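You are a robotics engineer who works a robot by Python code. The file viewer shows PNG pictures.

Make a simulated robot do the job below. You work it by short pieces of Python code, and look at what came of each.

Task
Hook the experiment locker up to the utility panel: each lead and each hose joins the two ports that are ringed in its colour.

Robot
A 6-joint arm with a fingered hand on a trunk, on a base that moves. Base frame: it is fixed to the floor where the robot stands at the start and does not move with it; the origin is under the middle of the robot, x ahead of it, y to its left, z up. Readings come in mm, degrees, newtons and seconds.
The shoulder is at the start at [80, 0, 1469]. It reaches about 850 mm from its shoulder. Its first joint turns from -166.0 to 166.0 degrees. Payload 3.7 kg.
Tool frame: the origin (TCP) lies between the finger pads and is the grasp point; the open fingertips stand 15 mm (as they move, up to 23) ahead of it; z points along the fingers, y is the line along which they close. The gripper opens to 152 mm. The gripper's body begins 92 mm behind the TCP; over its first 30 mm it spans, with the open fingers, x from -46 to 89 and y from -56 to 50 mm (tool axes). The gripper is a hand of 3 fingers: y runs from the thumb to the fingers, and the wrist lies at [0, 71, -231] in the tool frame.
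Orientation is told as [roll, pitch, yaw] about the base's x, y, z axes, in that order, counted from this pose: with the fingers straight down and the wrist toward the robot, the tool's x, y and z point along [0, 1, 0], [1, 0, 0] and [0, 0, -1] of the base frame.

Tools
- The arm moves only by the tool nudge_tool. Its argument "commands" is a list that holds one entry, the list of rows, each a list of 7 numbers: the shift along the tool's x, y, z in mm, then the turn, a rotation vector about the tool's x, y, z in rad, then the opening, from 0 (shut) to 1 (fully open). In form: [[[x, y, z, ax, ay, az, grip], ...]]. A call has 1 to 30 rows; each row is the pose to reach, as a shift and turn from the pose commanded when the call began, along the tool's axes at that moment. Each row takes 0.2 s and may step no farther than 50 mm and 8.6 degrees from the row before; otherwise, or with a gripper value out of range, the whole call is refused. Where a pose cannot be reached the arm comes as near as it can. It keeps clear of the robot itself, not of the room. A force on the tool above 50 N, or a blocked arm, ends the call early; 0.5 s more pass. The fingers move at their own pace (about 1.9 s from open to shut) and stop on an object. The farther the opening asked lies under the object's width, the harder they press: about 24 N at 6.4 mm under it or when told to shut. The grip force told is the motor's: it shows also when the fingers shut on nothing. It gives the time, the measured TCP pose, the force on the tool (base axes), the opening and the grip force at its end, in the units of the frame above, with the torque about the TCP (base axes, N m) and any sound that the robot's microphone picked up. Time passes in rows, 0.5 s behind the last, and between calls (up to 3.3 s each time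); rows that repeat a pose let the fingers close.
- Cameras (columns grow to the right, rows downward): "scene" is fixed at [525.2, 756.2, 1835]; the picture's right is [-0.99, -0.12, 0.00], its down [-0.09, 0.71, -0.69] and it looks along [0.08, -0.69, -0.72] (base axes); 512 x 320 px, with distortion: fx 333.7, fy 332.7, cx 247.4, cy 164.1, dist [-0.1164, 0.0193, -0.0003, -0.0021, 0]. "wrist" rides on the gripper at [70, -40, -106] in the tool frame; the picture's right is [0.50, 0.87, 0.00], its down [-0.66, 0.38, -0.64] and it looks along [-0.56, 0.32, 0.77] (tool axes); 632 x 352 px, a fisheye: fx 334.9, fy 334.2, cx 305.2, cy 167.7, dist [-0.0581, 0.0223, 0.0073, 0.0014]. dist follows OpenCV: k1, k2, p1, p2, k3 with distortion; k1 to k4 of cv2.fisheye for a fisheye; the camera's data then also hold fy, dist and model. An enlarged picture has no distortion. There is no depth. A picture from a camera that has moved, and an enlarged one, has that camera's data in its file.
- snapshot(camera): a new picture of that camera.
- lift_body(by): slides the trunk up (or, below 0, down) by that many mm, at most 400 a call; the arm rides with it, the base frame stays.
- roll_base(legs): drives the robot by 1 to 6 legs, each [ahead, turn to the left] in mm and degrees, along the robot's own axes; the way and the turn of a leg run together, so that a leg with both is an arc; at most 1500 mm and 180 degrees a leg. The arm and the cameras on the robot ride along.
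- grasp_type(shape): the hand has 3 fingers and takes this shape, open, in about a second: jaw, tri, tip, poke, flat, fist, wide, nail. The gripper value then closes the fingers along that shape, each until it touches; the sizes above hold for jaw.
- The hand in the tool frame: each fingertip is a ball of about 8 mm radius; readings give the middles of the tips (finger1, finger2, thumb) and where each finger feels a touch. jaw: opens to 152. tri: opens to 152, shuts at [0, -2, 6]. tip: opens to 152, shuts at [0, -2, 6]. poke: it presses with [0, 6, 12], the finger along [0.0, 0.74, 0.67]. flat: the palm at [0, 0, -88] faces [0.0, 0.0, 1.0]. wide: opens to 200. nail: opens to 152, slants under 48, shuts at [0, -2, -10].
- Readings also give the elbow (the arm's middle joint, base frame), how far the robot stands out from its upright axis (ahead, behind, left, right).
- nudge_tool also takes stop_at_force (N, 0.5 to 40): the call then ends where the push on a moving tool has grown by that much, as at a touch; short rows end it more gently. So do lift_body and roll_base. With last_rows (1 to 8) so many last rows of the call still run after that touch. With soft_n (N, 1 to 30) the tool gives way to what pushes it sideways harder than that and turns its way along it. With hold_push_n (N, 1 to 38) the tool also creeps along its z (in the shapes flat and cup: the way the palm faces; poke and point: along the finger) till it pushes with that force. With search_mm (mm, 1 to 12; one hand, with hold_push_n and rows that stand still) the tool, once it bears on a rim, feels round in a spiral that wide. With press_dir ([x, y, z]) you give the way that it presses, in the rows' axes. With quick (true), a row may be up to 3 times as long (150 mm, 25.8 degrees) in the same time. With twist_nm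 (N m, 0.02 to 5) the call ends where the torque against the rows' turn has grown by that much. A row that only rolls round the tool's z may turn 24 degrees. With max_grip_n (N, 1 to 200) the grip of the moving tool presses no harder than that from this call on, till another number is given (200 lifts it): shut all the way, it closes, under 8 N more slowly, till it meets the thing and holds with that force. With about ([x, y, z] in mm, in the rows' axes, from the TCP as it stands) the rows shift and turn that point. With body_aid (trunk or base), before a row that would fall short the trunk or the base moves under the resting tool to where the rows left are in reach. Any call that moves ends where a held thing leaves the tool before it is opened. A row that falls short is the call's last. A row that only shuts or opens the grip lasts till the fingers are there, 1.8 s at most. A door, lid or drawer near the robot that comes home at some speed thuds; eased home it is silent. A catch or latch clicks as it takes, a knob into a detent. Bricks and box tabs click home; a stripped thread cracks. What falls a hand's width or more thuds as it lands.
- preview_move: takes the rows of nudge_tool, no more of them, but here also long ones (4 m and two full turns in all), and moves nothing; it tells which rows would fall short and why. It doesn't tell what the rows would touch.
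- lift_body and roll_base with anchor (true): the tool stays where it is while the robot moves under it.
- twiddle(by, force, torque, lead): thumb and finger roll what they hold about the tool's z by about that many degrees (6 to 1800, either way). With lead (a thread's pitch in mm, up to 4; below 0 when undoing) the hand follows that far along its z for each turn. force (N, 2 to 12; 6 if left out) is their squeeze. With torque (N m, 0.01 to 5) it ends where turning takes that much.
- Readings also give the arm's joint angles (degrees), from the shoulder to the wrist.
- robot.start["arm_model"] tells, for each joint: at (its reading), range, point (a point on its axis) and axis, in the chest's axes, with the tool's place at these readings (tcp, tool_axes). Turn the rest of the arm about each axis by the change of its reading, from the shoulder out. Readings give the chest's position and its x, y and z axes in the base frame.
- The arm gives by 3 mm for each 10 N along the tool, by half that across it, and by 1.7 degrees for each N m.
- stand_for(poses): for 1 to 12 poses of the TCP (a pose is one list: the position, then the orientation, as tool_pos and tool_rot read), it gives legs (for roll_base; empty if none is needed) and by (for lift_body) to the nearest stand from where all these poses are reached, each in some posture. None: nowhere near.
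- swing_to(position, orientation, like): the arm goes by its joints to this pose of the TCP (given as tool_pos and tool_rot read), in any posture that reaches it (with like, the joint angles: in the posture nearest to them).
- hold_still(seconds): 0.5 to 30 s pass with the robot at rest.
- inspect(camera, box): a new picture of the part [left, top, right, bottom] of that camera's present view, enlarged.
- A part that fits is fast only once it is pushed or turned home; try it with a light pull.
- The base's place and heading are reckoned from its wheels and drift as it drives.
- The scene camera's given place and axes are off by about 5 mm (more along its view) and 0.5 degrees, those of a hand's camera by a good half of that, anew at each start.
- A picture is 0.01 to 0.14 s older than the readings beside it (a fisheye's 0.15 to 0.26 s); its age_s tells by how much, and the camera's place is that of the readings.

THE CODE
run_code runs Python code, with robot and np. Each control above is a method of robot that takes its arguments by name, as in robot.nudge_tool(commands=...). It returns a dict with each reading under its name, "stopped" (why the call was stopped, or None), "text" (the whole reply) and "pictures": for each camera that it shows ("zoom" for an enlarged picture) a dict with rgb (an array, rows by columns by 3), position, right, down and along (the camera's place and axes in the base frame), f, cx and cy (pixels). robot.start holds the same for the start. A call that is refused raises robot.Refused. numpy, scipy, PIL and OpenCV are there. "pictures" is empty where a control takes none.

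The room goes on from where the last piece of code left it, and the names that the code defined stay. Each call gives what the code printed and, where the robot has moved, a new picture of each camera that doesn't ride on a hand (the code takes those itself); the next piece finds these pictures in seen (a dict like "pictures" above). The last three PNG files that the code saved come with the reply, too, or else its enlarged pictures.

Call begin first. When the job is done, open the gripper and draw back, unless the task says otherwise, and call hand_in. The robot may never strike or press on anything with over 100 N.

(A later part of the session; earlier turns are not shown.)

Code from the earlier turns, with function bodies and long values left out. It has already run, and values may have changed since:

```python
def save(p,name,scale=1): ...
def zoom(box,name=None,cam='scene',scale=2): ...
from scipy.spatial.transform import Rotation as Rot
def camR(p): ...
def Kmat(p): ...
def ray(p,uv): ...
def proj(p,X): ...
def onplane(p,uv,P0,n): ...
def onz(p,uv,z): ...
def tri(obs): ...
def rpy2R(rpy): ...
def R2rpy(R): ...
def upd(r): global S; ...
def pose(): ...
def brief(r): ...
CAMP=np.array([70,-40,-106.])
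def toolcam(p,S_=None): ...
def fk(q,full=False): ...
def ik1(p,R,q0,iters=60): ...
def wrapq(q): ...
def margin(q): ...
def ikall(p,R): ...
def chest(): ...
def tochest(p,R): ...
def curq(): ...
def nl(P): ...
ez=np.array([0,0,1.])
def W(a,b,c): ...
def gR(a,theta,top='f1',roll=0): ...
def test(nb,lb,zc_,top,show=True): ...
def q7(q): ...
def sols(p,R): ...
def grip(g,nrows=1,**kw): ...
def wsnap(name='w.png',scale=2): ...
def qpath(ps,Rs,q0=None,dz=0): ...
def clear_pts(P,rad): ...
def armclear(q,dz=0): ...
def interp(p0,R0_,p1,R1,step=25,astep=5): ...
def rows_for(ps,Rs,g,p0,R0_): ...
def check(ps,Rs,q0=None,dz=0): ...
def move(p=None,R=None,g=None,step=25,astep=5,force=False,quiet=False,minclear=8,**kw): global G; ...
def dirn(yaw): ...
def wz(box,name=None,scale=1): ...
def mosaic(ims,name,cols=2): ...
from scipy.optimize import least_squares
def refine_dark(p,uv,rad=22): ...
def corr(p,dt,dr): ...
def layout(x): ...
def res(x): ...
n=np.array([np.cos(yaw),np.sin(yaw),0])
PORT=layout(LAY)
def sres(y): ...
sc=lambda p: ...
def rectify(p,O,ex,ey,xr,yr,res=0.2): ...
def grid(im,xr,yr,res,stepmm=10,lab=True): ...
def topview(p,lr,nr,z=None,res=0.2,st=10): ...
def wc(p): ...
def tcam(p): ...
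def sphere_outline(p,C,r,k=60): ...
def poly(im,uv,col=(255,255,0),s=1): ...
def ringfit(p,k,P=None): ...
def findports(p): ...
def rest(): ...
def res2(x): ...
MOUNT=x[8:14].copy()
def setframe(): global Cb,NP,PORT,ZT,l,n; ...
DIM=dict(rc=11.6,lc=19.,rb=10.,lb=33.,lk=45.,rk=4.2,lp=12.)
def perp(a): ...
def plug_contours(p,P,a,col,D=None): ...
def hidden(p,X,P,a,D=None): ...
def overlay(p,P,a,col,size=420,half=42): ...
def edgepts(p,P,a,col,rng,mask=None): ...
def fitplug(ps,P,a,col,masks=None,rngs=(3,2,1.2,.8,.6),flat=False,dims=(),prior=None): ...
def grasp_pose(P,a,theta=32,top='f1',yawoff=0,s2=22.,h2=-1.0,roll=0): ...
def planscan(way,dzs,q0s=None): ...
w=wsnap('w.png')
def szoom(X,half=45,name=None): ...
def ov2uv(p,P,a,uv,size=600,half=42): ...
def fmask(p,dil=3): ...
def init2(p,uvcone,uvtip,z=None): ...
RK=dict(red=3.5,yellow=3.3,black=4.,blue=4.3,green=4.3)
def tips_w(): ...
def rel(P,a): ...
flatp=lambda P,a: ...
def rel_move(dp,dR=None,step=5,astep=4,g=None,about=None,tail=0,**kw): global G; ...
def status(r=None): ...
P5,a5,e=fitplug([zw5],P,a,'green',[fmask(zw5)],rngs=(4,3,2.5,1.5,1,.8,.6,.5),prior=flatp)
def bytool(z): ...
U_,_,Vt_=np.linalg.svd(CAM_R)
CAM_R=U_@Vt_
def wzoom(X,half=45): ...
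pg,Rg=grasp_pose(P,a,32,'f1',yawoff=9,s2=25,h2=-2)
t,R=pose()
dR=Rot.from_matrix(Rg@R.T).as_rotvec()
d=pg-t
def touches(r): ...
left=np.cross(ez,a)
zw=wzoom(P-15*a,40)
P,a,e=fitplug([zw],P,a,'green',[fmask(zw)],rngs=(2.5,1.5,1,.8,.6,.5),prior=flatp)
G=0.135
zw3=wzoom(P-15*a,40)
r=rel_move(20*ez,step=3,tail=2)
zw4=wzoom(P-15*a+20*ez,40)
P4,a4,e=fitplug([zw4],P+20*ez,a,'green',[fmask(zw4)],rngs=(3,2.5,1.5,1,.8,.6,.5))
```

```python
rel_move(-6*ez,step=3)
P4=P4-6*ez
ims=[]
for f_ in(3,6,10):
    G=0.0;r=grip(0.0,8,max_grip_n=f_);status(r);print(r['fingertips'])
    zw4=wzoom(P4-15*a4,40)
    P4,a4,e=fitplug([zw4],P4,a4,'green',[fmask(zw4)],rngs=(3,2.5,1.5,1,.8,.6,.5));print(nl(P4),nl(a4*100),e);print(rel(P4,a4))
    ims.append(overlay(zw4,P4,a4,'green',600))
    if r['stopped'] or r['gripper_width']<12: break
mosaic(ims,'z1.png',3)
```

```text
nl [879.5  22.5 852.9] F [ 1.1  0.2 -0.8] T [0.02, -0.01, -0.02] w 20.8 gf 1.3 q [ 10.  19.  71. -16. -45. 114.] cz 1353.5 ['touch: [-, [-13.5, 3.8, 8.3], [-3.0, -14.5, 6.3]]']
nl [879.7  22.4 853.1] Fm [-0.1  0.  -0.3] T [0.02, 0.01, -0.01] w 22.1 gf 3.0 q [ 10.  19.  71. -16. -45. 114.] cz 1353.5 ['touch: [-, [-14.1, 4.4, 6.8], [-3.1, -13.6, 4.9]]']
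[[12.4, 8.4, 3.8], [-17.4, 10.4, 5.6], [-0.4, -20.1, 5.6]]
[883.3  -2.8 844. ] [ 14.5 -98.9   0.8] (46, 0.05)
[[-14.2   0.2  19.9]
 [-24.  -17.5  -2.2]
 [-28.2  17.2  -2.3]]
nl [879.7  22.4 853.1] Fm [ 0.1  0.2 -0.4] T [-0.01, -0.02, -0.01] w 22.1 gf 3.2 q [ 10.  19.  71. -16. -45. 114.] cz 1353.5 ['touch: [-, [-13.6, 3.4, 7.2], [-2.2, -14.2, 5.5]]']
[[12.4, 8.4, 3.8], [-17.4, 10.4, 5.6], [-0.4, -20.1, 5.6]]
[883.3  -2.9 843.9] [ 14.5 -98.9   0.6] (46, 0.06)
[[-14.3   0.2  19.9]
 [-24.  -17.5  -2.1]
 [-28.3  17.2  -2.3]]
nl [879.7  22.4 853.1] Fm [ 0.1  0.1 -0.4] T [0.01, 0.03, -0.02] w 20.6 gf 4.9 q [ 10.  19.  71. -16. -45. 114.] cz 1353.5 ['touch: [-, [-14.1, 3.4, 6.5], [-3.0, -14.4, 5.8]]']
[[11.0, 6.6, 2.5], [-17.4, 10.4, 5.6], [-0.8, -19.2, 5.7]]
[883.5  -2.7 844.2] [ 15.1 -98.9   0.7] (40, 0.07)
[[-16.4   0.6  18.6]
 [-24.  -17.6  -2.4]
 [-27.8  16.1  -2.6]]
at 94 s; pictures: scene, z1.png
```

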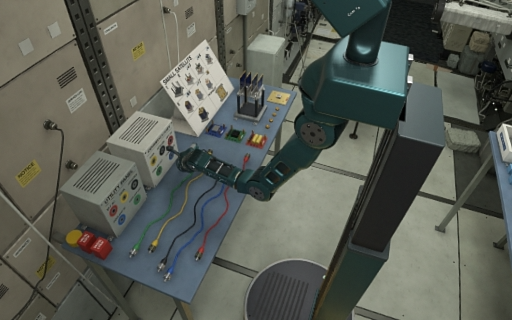

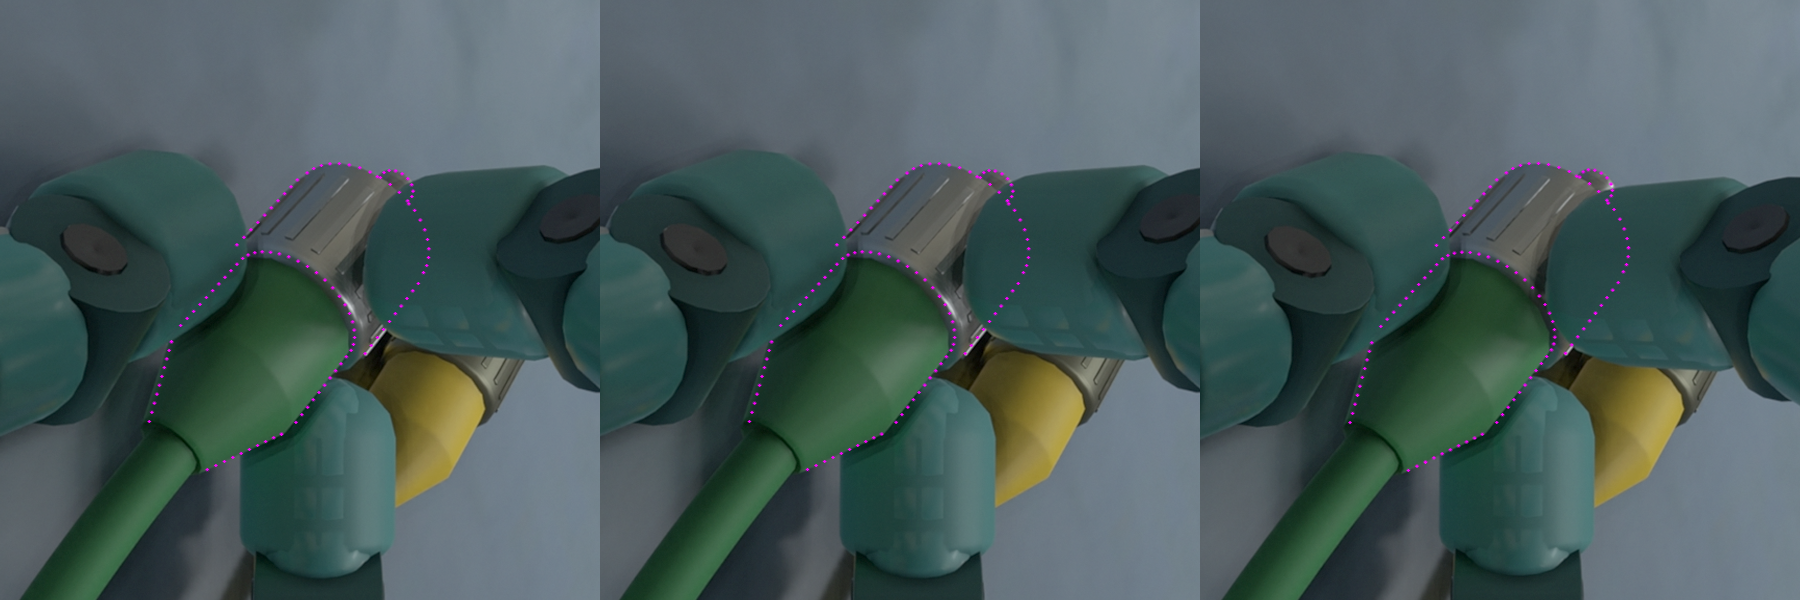

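```python
ims=[]
for f_ in(15,20,24):
    G=0.0;r=grip(0.0,8,max_grip_n=f_);status(r);print(r['fingertips'])
    zw4=wzoom(P4-15*a4,40)
    P4,a4,e=fitplug([zw4],P4,a4,'green',[fmask(zw4)],rngs=(3,2.5,1.5,1,.8,.6,.5));print(nl(P4),nl(a4*100),e);print(rel(P4,a4))
    ims.append(overlay(zw4,P4,a4,'green',600))
    if r['stopped'] or r['gripper_width']<12 or abs(a4[2])>.15 or r['grip_force']>13: break
mosaic(ims,'z1.png',3)
```

```text
nl [879.7  22.4 853.1] Fm [ 0.2  0.1 -0.4] T [0.01, 0.02, -0.01] w 20.6 gf 10.9 q [ 10.  19.  71. -16. -45. 114.] cz 1353.5 ['touch: [[4.2, 3.0, 7.3], [-14.4, 5.4, 7.4], [-2.7, -13.6, 5.3]]']
[[7.8, 5.3, 1.8], [-16.3, 9.6, 6.2], [0.2, -17.8, 6.2]]
[884.2   0.1 844.3] [ 13.4 -98.8  -7.6] (37, 0.04)
[[-17.3  -1.4  14.5]
 [-20.1 -17.7  -4.1]
 [-23.7  14.1  -3.6]]
nl [879.7  22.4 853.1] Fm [-0.1  0.  -0.2] T [0.0, -0.05, -0.04] w 20.5 gf 13.9 q [ 10.  19.  71. -16. -45. 114.] cz 1353.5 ['touch: [[2.3, 1.5, 7.5], [-13.2, 5.5, 5.8], [-2.6, -13.9, 5.9]]']
[[7.1, 4.2, 1.8], [-16.3, 9.6, 6.2], [0.2, -17.8, 6.2]]
[884.1  -1.3 842.1] [ 17.2 -98.1  -8.6] (35, 0.05)
[[-19.6   0.1  15.4]
 [-22.2 -16.5  -2.3]
 [-24.7  15.4  -1.7]]
at 98 s; pictures: scene, z1.png
```

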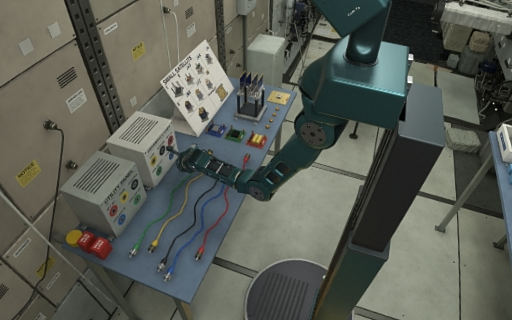

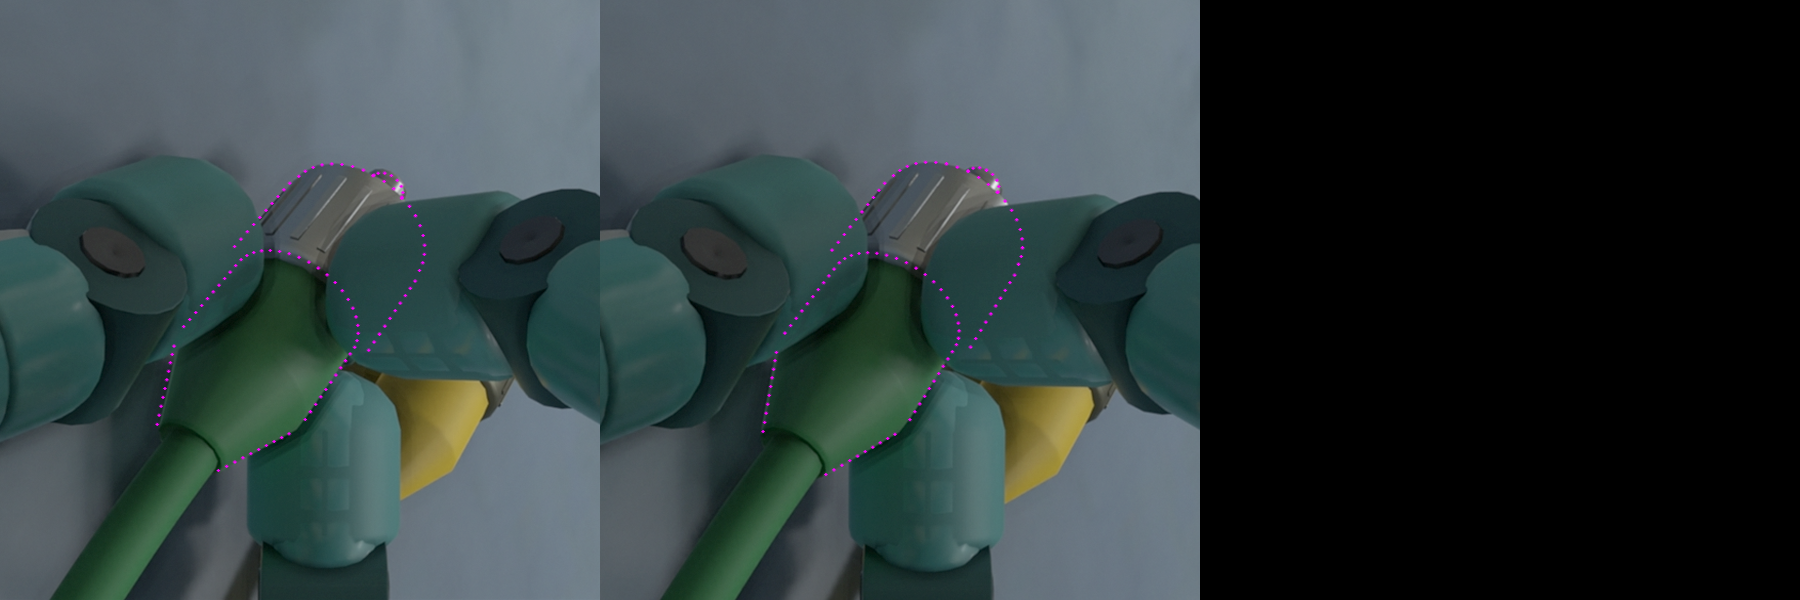

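```python
def intool(P,a):
    t,R=pose();return R.T@(P-t),R.T@a
def inworld(Pt,at):
    t,R=pose();return t+R@Pt,R@at
Pt,at=intool(P4,a4);print(Pt,at*100)
r=upd(robot.hold_still(seconds=5));status(r)
zw5=wzoom(P4-15*a4,40)
print(np.abs(zw5['rgb'].astype(float)-zw4['rgb']).mean())
t,R=pose()
move(t+60*ez-20*n,R,step=12)
move(W(850,110,925),gR(dirn(-30),32),step=15)
move(W(860,200,925),gR(dirn(25),32),step=15);rest()
P,a=inworld(Pt,at)
zw6=wzoom(P-15*a,40);zs=szoom(P-15*a,45,'z2.png')
mosaic([zw5,zw6,overlay(zs,P,a,'green',600)],'z1.png',3)
```

```text
[ 2.   3.3 26.2] [34.8 30.  88.8]
nl [879.7  22.4 853.1] Fm [-0.   0.2 -0.4] T [0.0, -0.03, 0.02] w 19.6 gf 14.1 q [ 10.  19.  71. -16. -45. 114.] cz 1353.5 ['touch: [[2.9, 0.9, 5.8], [-12.3, 3.9, 5.8], [-3.0, -13.9, 5.6]]']
9.028094622923676
nl [860.8  21.9 914.3] F [ 0.1 -1.4 -0.4] T [0.0, 0.0, -0.01] w 20.7 gf 13.8 q [ 11.  15.  90. -13. -59. 108.] cz 1353.5 ['touch: [[4.0, 2.1, 6.9], [-13.0, 3.7, 5.0], [-3.6, -13.1, 5.1]]']
nl [849.  110.9 926.2] F [ 0.7  0.2 -0.7] T [-0.06, 0.0, 0.0] w 20.6 gf 13.8 q [ 19.   2. 109.  28. -74.  54.] cz 1353.5 ['touch: [[4.2, 2.4, 6.1], [-13.1, 4.5, 6.1], [-1.7, -14.5, 4.7]]']
nl [858.4 197.8 925.8] F [-0.6 -0.8 -0.7] T [-0.01, -0.02, -0.04] w 20.7 gf 14.6 q [  27.   16.   90.   50. -109.    6.] cz 1353.5 ['touch: [[3.4, 1.2, 5.7], [-13.5, 3.8, 6.0], [-2.5, -14.5, 5.2]]']
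at 110 s; pictures: scene, z2.png, z1.png
```

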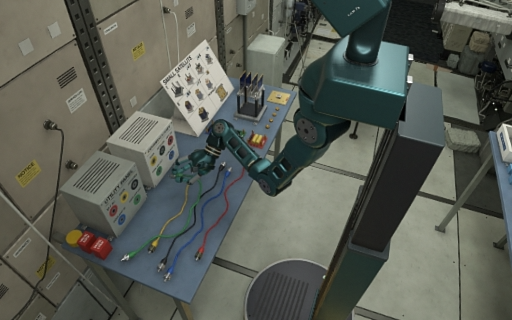

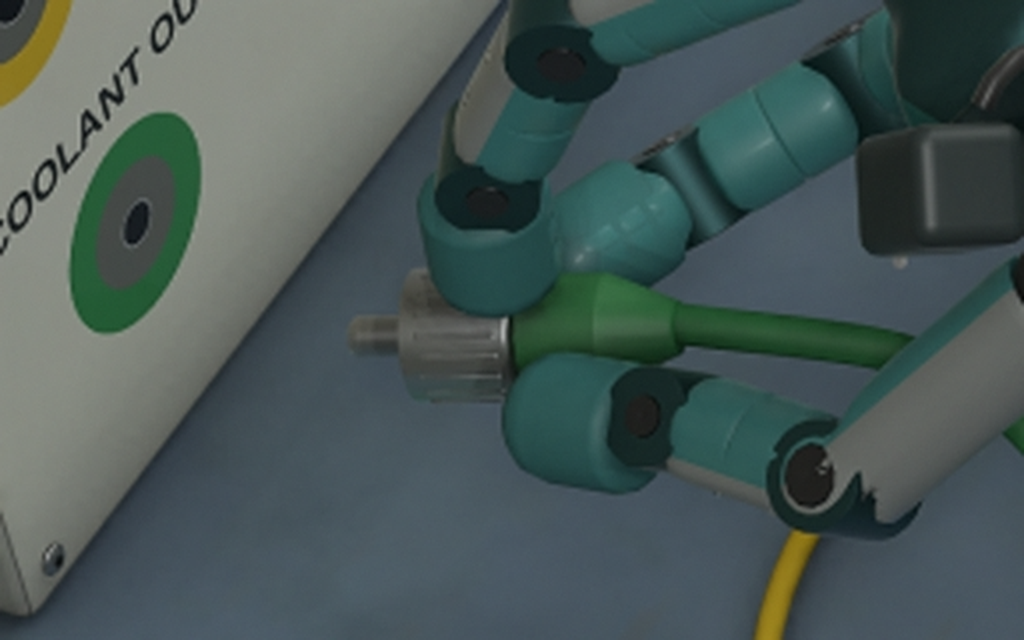

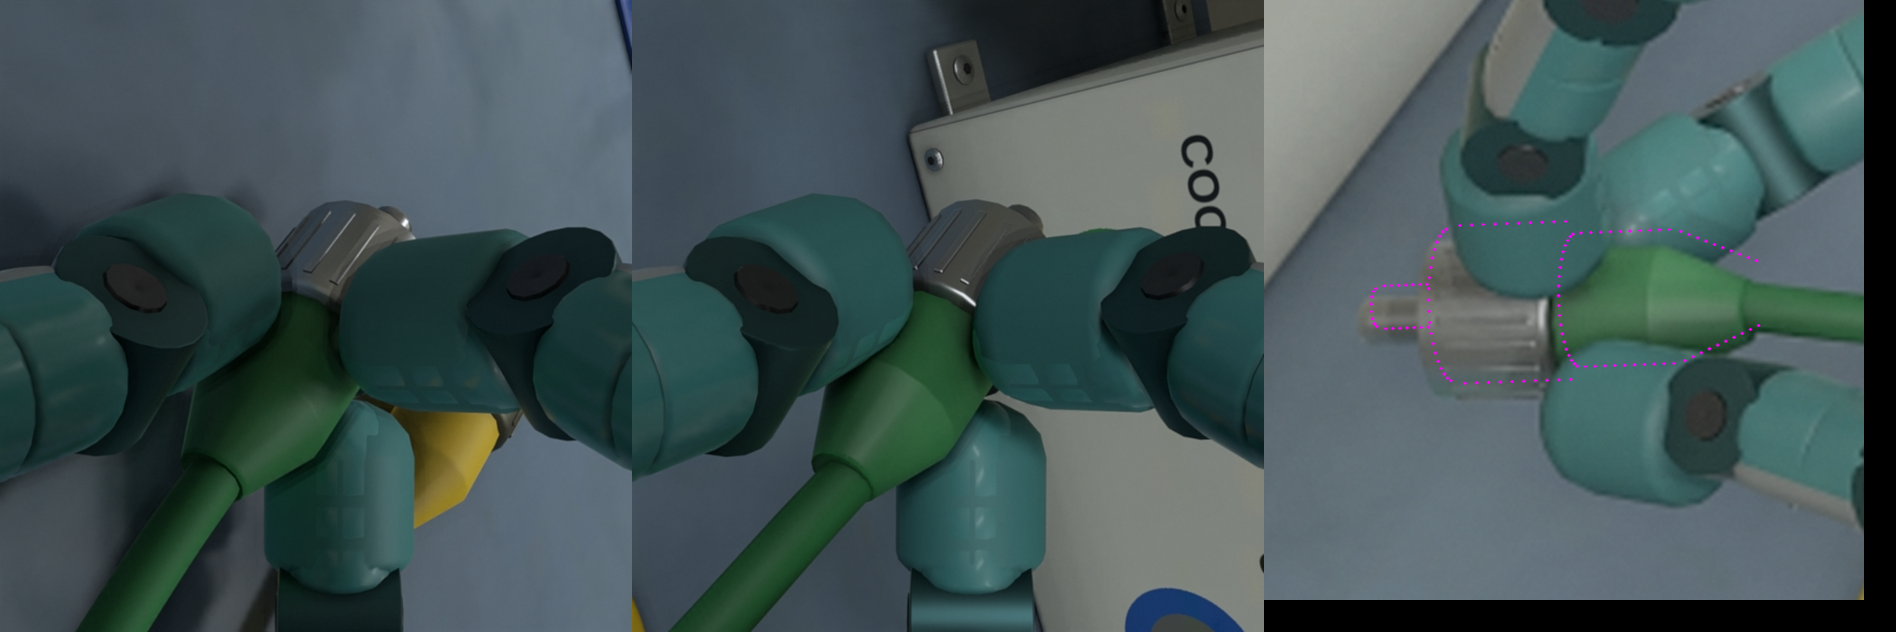

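```python
def wlocal(box=(150,0,502,352),verbose=True):
    z=bytool(wz(list(box)));f=findports(z)
    def rs(y):
        c=corr(z,y[:3],y[3:]);o=[]
        for k,uv in f.items(): o+=list((proj(c,PORT[k])-uv)/0.25)
        return np.r_[o,y[:3]/1.2,y[3:]/np.radians(.2)]
    y=least_squares(rs,np.zeros(6),x_scale='jac',loss='soft_l1').x
    c=corr(z,y[:3],y[3:])
    if verbose: print('ports',list(f),'shift',nl(c['position']-z['position']),np.round(np.degrees(y[3:]),2).tolist(),'res',np.round(np.abs(rs(y)[:-6]).max()*.25,2) if f else None)
    return y,c
def truetool(c):
    """tool pose that goes with the located camera c"""
    Rm=CAM_R@Rot.from_rotvec(MOUNT[3:]).as_matrix();pm=CAMP+CAM_R@MOUNT[:3]
    R=camR(c)@Rm.T;return c['position']-R@pm,R
y,cw=wlocal()
zw6c=corr(zw6,y[:3],y[3:])
def click_init(obs_cone,obs_tip):
    c,e1=tri(obs_cone);t,e2=tri(obs_tip);a=(t-c)/np.linalg.norm(t-c);print('len',np.linalg.norm(t-c),e1,e2);return (c+t)/2+a*(DIM['lk']-DIM['lp'])/2,a
P0,a0=click_init([(zw6c,(842-632,478)),(zs,(686/2,326/2))],[(zw6c,(1028-632,222)),(zs,(350/2,336/2))]);print(nl(P0),nl(a0*100))
P6,a6,e=fitplug([zw6c,zs],P0,a0,'green',[fmask(zw6c),fmask(zs,2)],rngs=(1.5,1,.8,.6,.5));print(nl(P6),nl(a6*100),e)
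tt,RR=truetool(cw);Pt,at=RR.T@(P6-tt),RR.T@a6;print(Pt,at*100)
mosaic([cw,overlay(zw6c,P6,a6,'green',600),overlay(zs,P6,a6,'green',600)],'z1.png',3)
```

```text
ports ['Lyellow', 'Lblue'] shift [ 0.1  1.3 -0.7] [0.07, -0.05, -0.08] res 0.02
len 57.106952667520375 [0.3588268629571211, 0.3588268629570087] [0.41509115409951075, 0.41509115409926967]
[882.1 207.2 913.2] [ 94.5  31.1 -10.5]
[882.2 207.8 913.2] [ 93.5  34.  -10.2] (78, 0.08)
[ 1.6  3.5 27.6] [33.6 29.4 89.5]
at 110 s; pictures: z1.png
```

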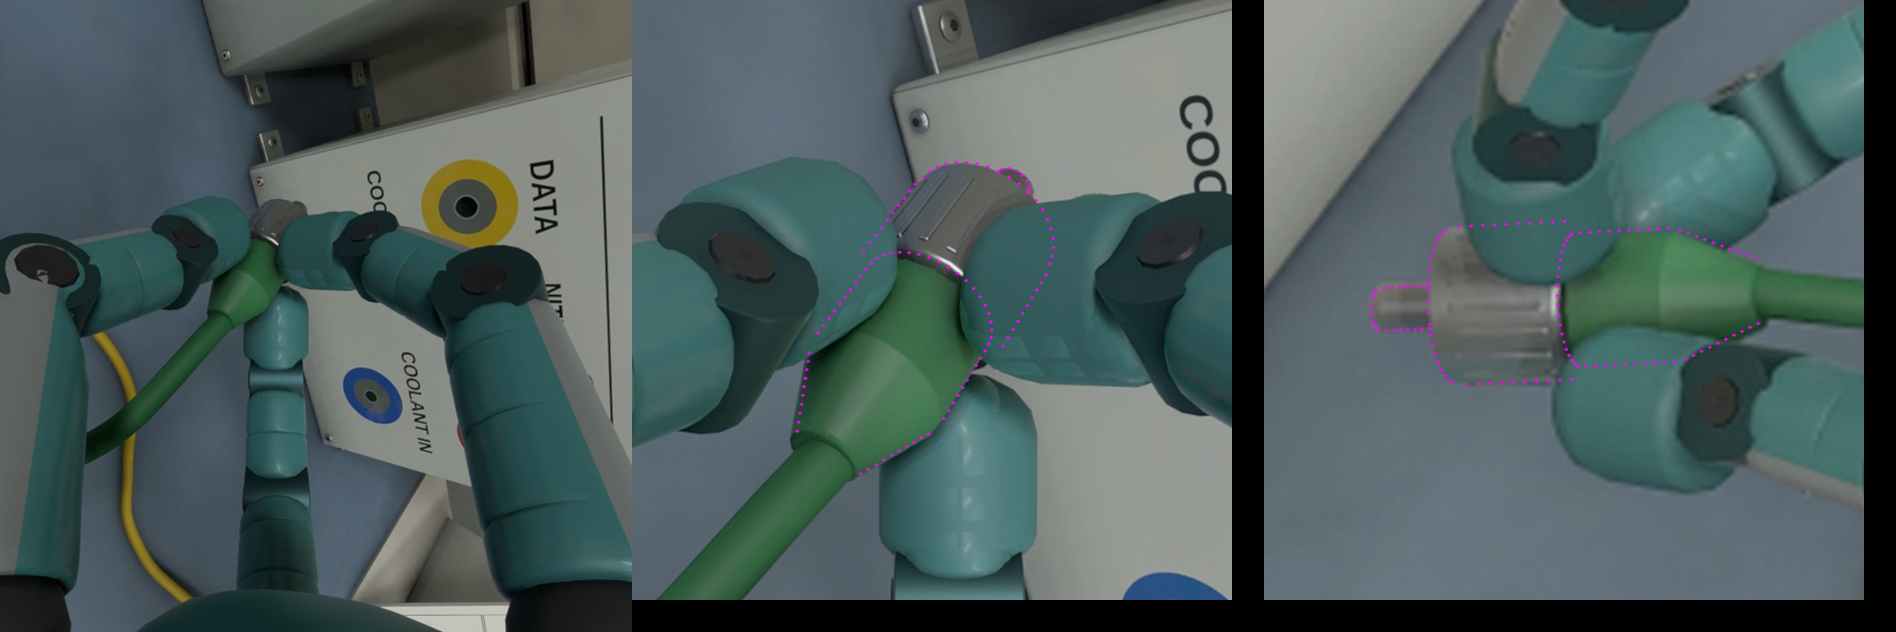

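```python
def align_rot(a,b):
    v=np.cross(a,b);s=np.linalg.norm(v);return np.zeros(3) if s<1e-9 else v/s*np.arctan2(s,a@b)
def insert_pose(port,Pt,at,gap,top='f1',roll=0):
    R=gR(n,30,top);R=Rot.from_rotvec(align_rot(R@at,n)).as_matrix()@R
    R=Rot.from_rotvec(n*np.radians(roll)).as_matrix()@R
    return PORT[port]-gap*n-R@Pt,R
def measure(col,Pt,at,port=None,name='z1.png',scene=True,rngs=(2.5,1.5,1,.8,.6,.5),sp=1.0,sa=3.):
    DIM['rk']=RK[col]
    y,cw=wlocal();tt,RR=truetool(cw);P0,a0=tt+RR@Pt,RR@at
    zw=corr(wzoom(P0-15*a0,40),y[:3],y[3:]);ps=[zw];ms=[fmask(zw)]
    if scene: zs=szoom(P0-10*a0,40);ps.append(zs);ms.append(fmask(zs,2))
    pr=lambda P,a:list((P-22*a-(P0-22*a0))*0.25/sp)+list((a-a0)*57.3*0.25/sa)
    P,a,e=fitplug(ps,P0,a0,col,ms,rngs=rngs,prior=pr)
    print('plug',nl(P),nl(a*100),e,'in hand',RR.T@(P-tt),RR.T@a*100)
    if port is not None: print('tip-port',nl(P+DIM['lp']*a-PORT[port]),'face-port',nl(P-PORT[port]))
    mosaic([cw]+[overlay(p,P,a,col,600) for p in ps],name,3)
    return P,a,RR.T@(P-tt),RR.T@a
p1,R1=insert_pose('Lgreen',Pt,at,22)
move(p1-25*n+10*ez,R1,step=15);move(p1,R1,step=8);rest()
P,a,Pt,at=measure('green',Pt,at,'Lgreen')
```

```text
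nl [894.7 176.1 890.8] F [-0.8 -0.6 -1. ] T [0.03, -0.02, 0.01] w 20.9 gf 14.0 q [ 24.  11.  86.  49. -83.  11.] cz 1353.5 ['touch: [[3.5, 1.5, 5.4], [-12.6, 4.0, 6.4], [-1.9, -13.6, 5.5]]']
nl [918.3 173.8 882.5] F [ 0.  -0.5 -1. ] T [0.01, 0.01, -0.01] w 20.9 gf 14.1 q [ 23.  15.  78.  49. -80.   9.] cz 1353.5 ['touch: [[3.3, 1.0, 6.9], [-12.3, 3.9, 5.8], [-2.0, -14.6, 4.6]]']
ports ['Lyellow', 'Lblack', 'Lgreen', 'Lblue'] shift [-0.2  0.8 -0.4] [-0.06, 0.05, -0.07] res 0.06
plug [944.4 174.7 872.1] [100.   -0.1  -1.3] (69, 0.08) in hand [ 1.5  3.3 27.8] [32.5 29.1 90. ]
tip-port [-11.    0.8  -0.9] face-port [-21.8   0.8  -0.7]
at 113 s; pictures: scene, z1.png
```

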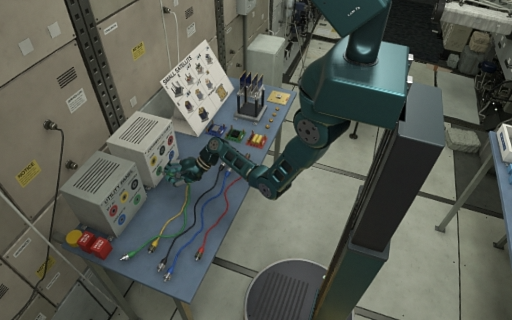

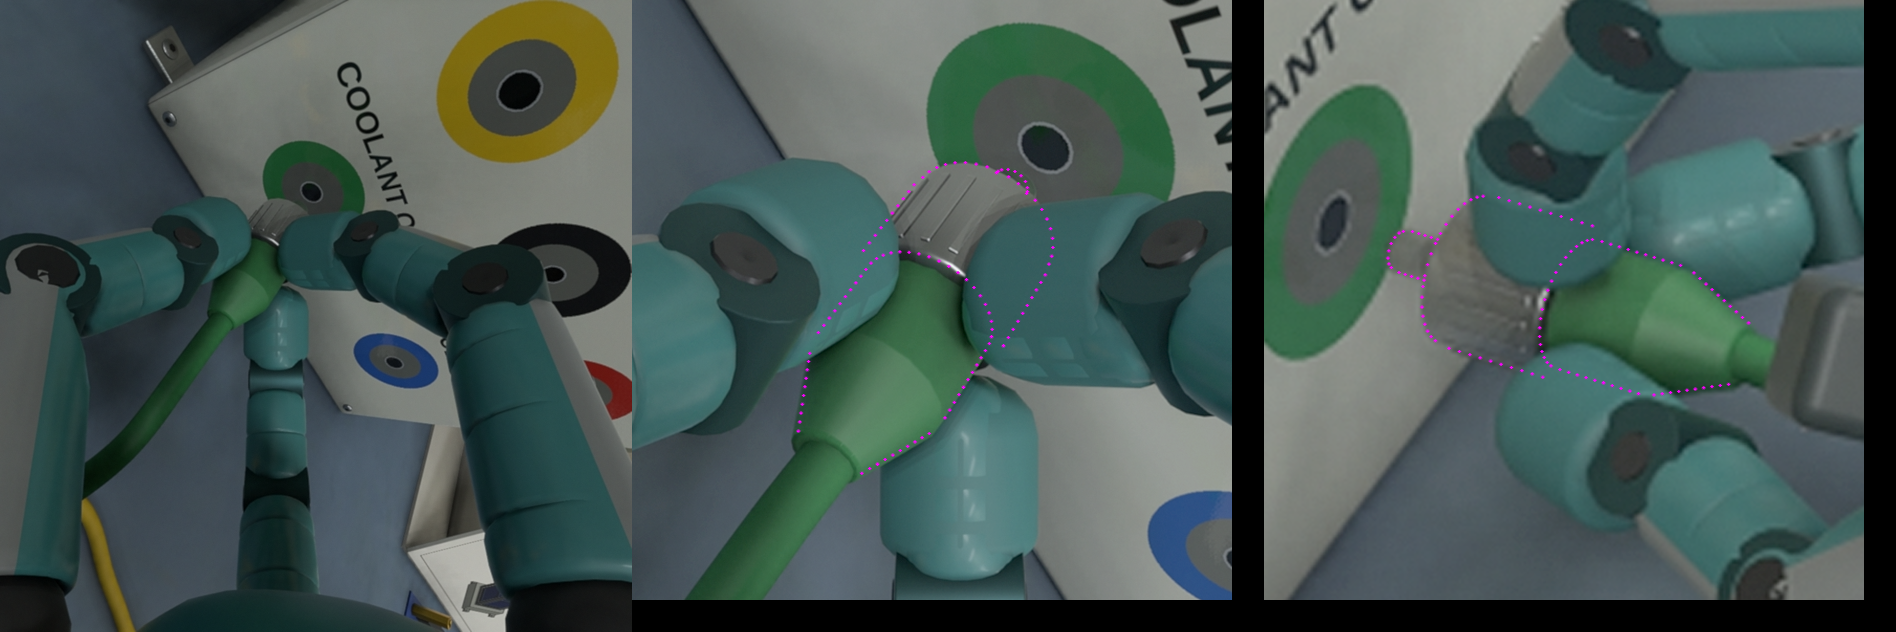

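```python
d=PORT['Lgreen']-(P+DIM['lp']*a)-2.5*n
rel_move(d,step=3,tail=2)
P,a,Pt,at=measure('green',Pt,at,'Lgreen',rngs=(1.5,1,.8,.6,.5))
```

```text
nl [926.3 172.8 882.9] Fm [-0.2 -0.2 -0.5] T [0.02, -0.01, 0.0] w 20.7 gf 13.8 q [ 23.  17.  76.  50. -79.   8.] cz 1353.5 ['touch: [[2.1, 1.3, 5.7], [-12.4, 3.5, 6.2], [-1.9, -14.3, 5.7]]']
ports ['Lyellow', 'Lblack', 'Lgreen', 'Lblue'] shift [-0.2  0.  -0.3] [-0.08, 0.08, -0.04] res 0.06
plug [952.4 172.9 873.2] [100.    0.5   1.4] (75, 0.08) in hand [ 1.6  3.3 27.8] [34.9 29.8 88.8]
tip-port [-3.  -0.9  0.5] face-port [-13.8  -1.    0.4]
at 115 s; pictures: scene, z1.png
```

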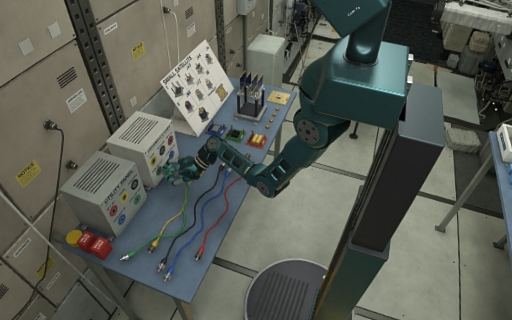

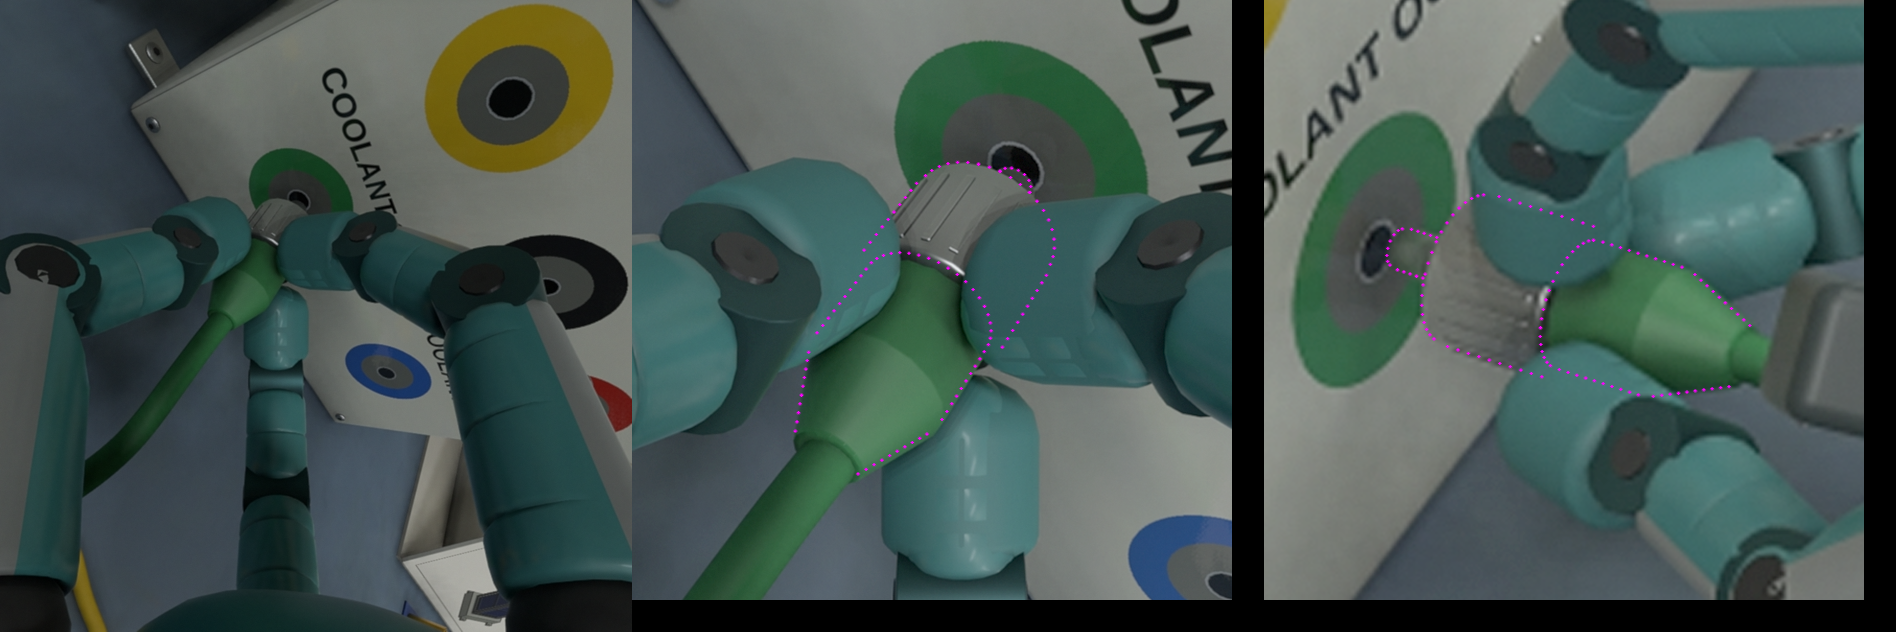

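```python
rel_move(W(1,0.8,-0.3),step=1,tail=1)
r=rel_move(11*n,step=1,stop_at_force=5)
r=grip(G,3);status(r)
P,a,Pt,at=measure('green',Pt,at,'Lgreen',rngs=(1.5,1,.8,.6,.5))
```

```text
nl [925.1 172.8 883.1] F [0.3 0.9 0.3] T [0.03, -0.01, 0.0] w 20.8 gf 13.7 q [ 23.  17.  76.  50. -79.   8.] cz 1353.5 ['touch: [[2.9, 1.5, 6.0], [-12.7, 4.1, 5.9], [-3.1, -13.9, 5.2]]']
nl [933.9 173.1 884.9] F [-1.7  0.1 -0.5] T [0.0, 0.05, -0.06] w 21.0 gf 19.9 q [ 22.  18.  75.  49. -78.   9.] cz 1353.5 ['touch: [[3.2, 1.7, 7.6], [-13.3, 4.8, 6.1], [-2.2, -14.8, 5.2]]', "stopped in row 10: the force on the tool changed by as much as was asked; the commanded pose now lies on the row's line, as far along as the tool got"]
nl [933.7 173.2 884.6] Fm [-3.1 -0.7 -0.1] T [0.01, -0.02, -0.04] w 20.9 gf 20.6 q [ 22.  18.  75.  49. -78.   8.] cz 1352.8 ['touch: [[4.2, 2.4, 8.0], [-13.6, 5.1, 6.2], [-2.1, -13.5, 5.0]]']
ports ['Lyellow', 'Lgreen', 'Lblue'] shift [-0.9  0.8 -1.5] [-0.08, 0.09, -0.06] res 0.1
plug [958.2 173.9 872.8] [99.9 -0.9 -5.3] (68, 0.05) in hand [ 0.5  2.7 27.3] [28.9 27.9 91.6]
tip-port [ 2.9 -0.  -0.6] face-port [-7.9  0.1 -0. ]
at 120 s; pictures: scene, z1.png
```

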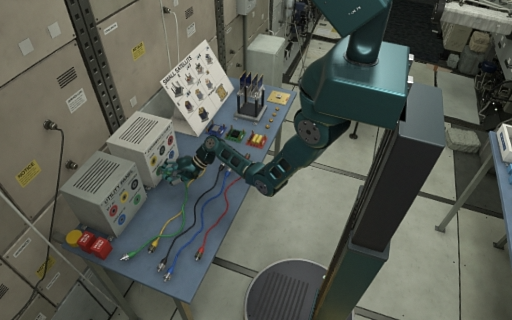

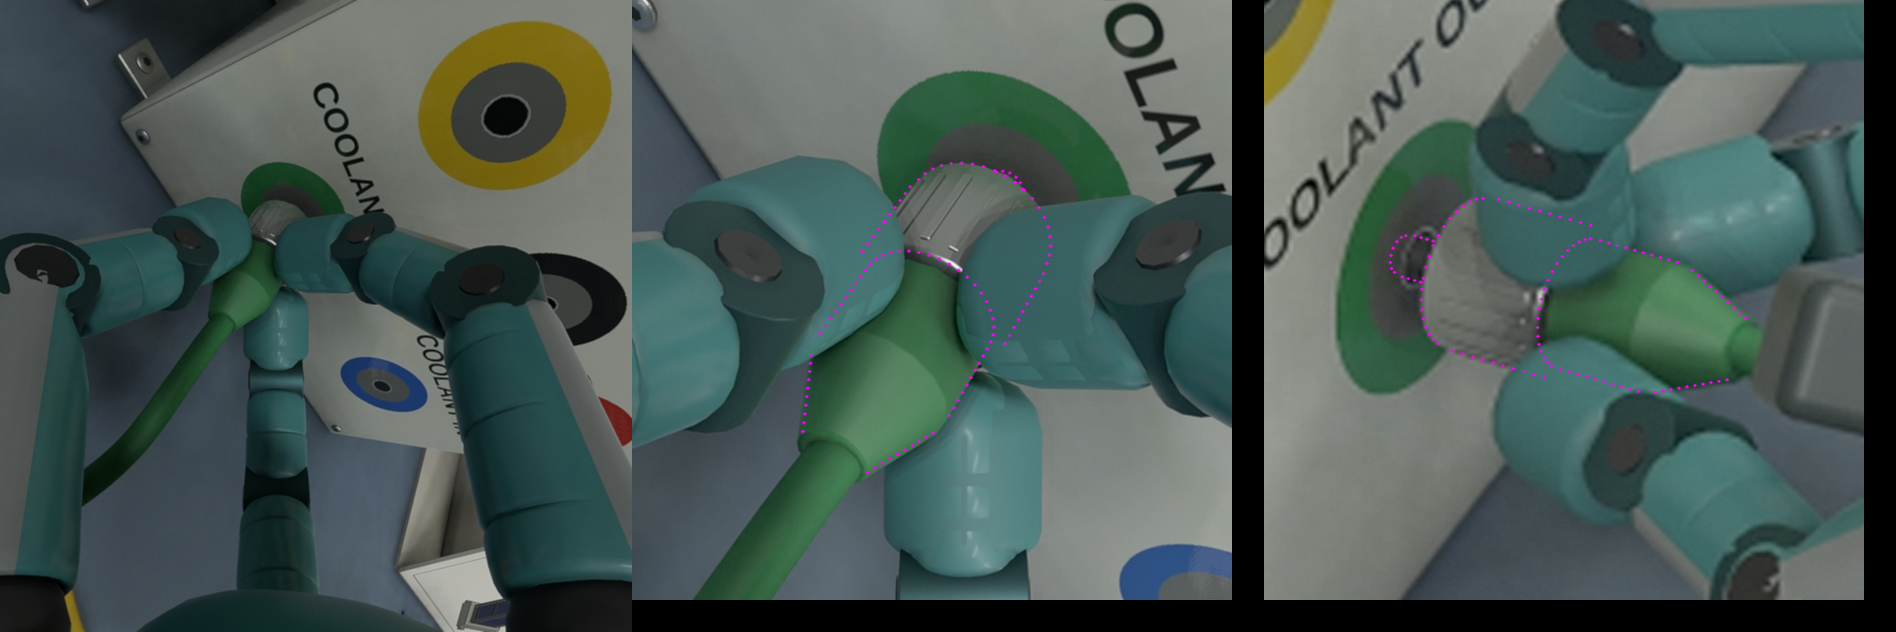

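```python
r=rel_move(10*n,step=1,stop_at_force=12);print(r['text'])
r=grip(G,3);status(r)
P,a,Pt,at=measure('green',Pt,at,'Lgreen',rngs=(1.5,1,.8,.6,.5))
```

```text
nl [936.  172.2 882.3] F [-13.6  -0.4   2. ] T [0.03, 0.1, 0.02] w 21.0 gf 19.6 q [ 22.  19.  73.  49. -78.   8.] cz 1353.7 ['touch: [[4.4, 1.9, 9.2], [-12.7, 4.5, 5.7], [-2.6, -14.0, 4.7]]']
time_s: 122.1
tool_pos: [948.7, -75.2, 882.3]
tool_rot: [60.1, -27.1, -85.2]
contact_force: [-13.2, 3.1, 2.0]
ft_torque: [0.03, 0.1, 0.02]
gripper_width: 21.0
grip_force: 19.6
shape: jaw
fingertips: [[7.1, 4.5, 2.3], [-15.3, 9.8, 5.8], [-0.2, -18.6, 5.5]]
touch: [[4.4, 1.9, 9.2], [-12.7, 4.5, 5.7], [-2.6, -14.0, 4.7]]
joint angles: [21.9, 19.0, 0.0, 73.0, 49.0, -78.0, 8.4]
elbow: [543.3, 57.0, 1036.7]
joints allow a turn about the tool's z of: [130.0, -190.0]
trunk travel left (down, up): [-710.0, 130.0]
robot x, y, heading: [349.8, 159.7, -15.1]
stands out: [657.0, 268.0, 304.0, 304.0]
chest position: [347.2, 163.6, 1353.7]
chest axes: [[0.9665, -0.2566, 0.0026], [0.2566, 0.9665, 0.0001], [-0.0025, 0.0006, 1.0]]
nl [936.1 172.2 882.4] Fm [-13.3  -0.2   2.1] T [0.0, 0.07, 0.0] w 21.0 gf 20.5 q [ 22.  19.  73.  49. -78.   8.] cz 1353.7 ['touch: [[3.8, 1.8, 9.0], [-13.0, 4.9, 5.9], [-2.1, -13.3, 4.7]]']
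ports ['Lyellow', 'Lblue'] shift [0.  1.5 0.8] [0.05, -0.03, 0.02] res 0.02
plug [961.6 173.7 872.3] [99.8 -0.8 -6.2] (59, 0.06) in hand [ 0.1  2.9 27.5] [28.2 27.9 91.8]
tip-port [ 6.2 -0.2 -1.1] face-port [-4.6 -0.1 -0.5]
at 123 s; pictures: scene, z1.png
```

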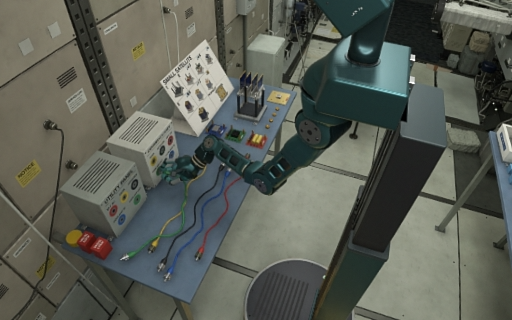

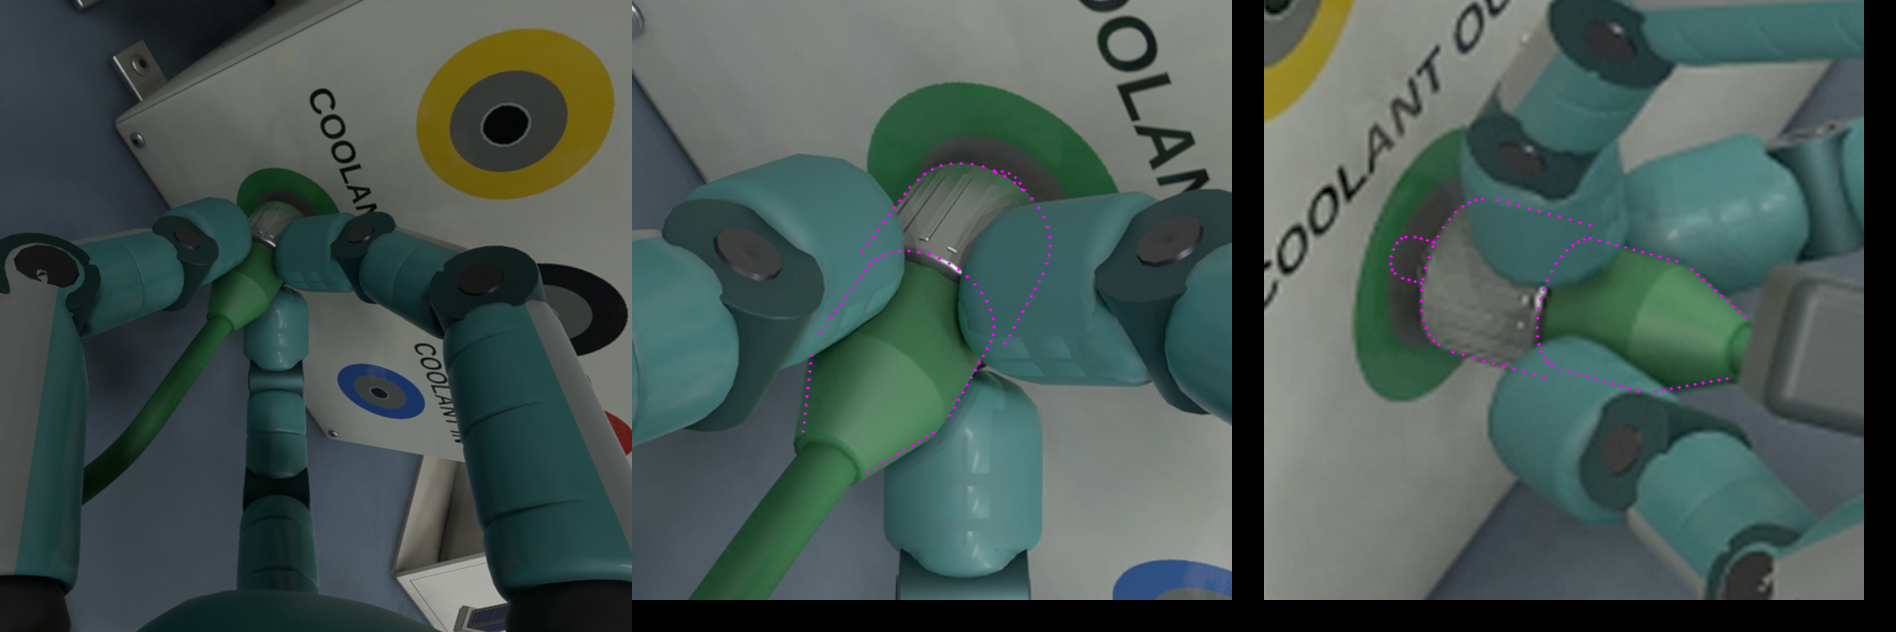

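```python
r=rel_move(0*n,dR=align_rot(a,n)*0.7,about=PORT['Lgreen'],astep=1,tail=2)
r=rel_move(9*n,step=1,stop_at_force=12);print(r['text'])
r=grip(G,3);status(r)
P,a,Pt,at=measure('green',Pt,at,'Lgreen',rngs=(1.5,1,.8,.6,.5))
```

```text
nl [935.4 172.6 880.6] Fm [-12.8  -0.1   1.5] T [0.03, 0.06, 0.02] w 21.7 gf 20.2 q [ 22.  18.  72.  51. -76.   5.] cz 1353.7 ['touch: [[3.5, 1.8, 9.3], [-12.6, 5.2, 5.0], [-2.8, -13.8, 4.9]]']
nl [943.9 172.5 883.9] F [-15.6   0.1   5.3] T [-0.01, 0.06, -0.04] w 22.2 gf 20.5 q [ 22.  20.  70.  51. -75.   5.] cz 1352.5 ['touch: [[1.3, 0.9, 8.0], [-12.3, 5.9, 4.8], [-2.5, -14.0, 5.5]]', 'heard: snap']
time_s: 126.9
tool_pos: [956.4, -77.0, 883.9]
tool_rot: [62.7, -27.9, -86.3]
contact_force: [-15.1, 4.1, 5.3]
ft_torque: [-0.01, 0.06, -0.04]
gripper_width: 22.2
grip_force: 20.5
shape: jaw
fingertips: [[6.2, 2.8, 0.2], [-15.3, 9.8, 5.8], [-0.2, -18.6, 5.5]]
touch: [[1.3, 0.9, 8.0], [-12.3, 5.9, 4.8], [-2.5, -14.0, 5.5]]
joint angles: [21.8, 19.7, 0.0, 70.1, 50.7, -75.2, 4.8]
elbow: [543.0, 53.5, 1037.2]
joints allow a turn about the tool's z of: [130.0, -200.0]
trunk travel left (down, up): [-710.0, 130.0]
robot x, y, heading: [349.8, 159.7, -15.1]
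stands out: [664.0, 268.0, 304.0, 304.0]
chest position: [345.8, 163.3, 1352.5]
chest axes: [[0.9665, -0.2566, 0.0036], [0.2566, 0.9665, -0.0001], [-0.0034, 0.001, 1.0]]
heard: snap
nl [943.9 172.5 883.9] Fm [-16.3   0.5   5.4] T [0.03, 0.06, -0.02] w 22.2 gf 20.0 q [ 22.  20.  70.  51. -75.   5.] cz 1352.4 ['touch: [[2.4, 0.7, 8.2], [-12.8, 4.3, 4.8], [-1.6, -13.9, 5.2]]']
ports ['Lyellow', 'Lblue'] shift [ 0.1  1.5 -0.3] [0.0, -0.04, -0.02] res 0.02
plug [974.9 170.4 868. ] [99.8  5.3 -1.3] (60, 0.11) in hand [-4.8  4.5 34.3] [32.  23.2 91.8]
tip-port [19.5 -2.9 -5. ] face-port [ 8.7 -3.5 -4.9]
at 128 s; pictures: scene, z1.png
```

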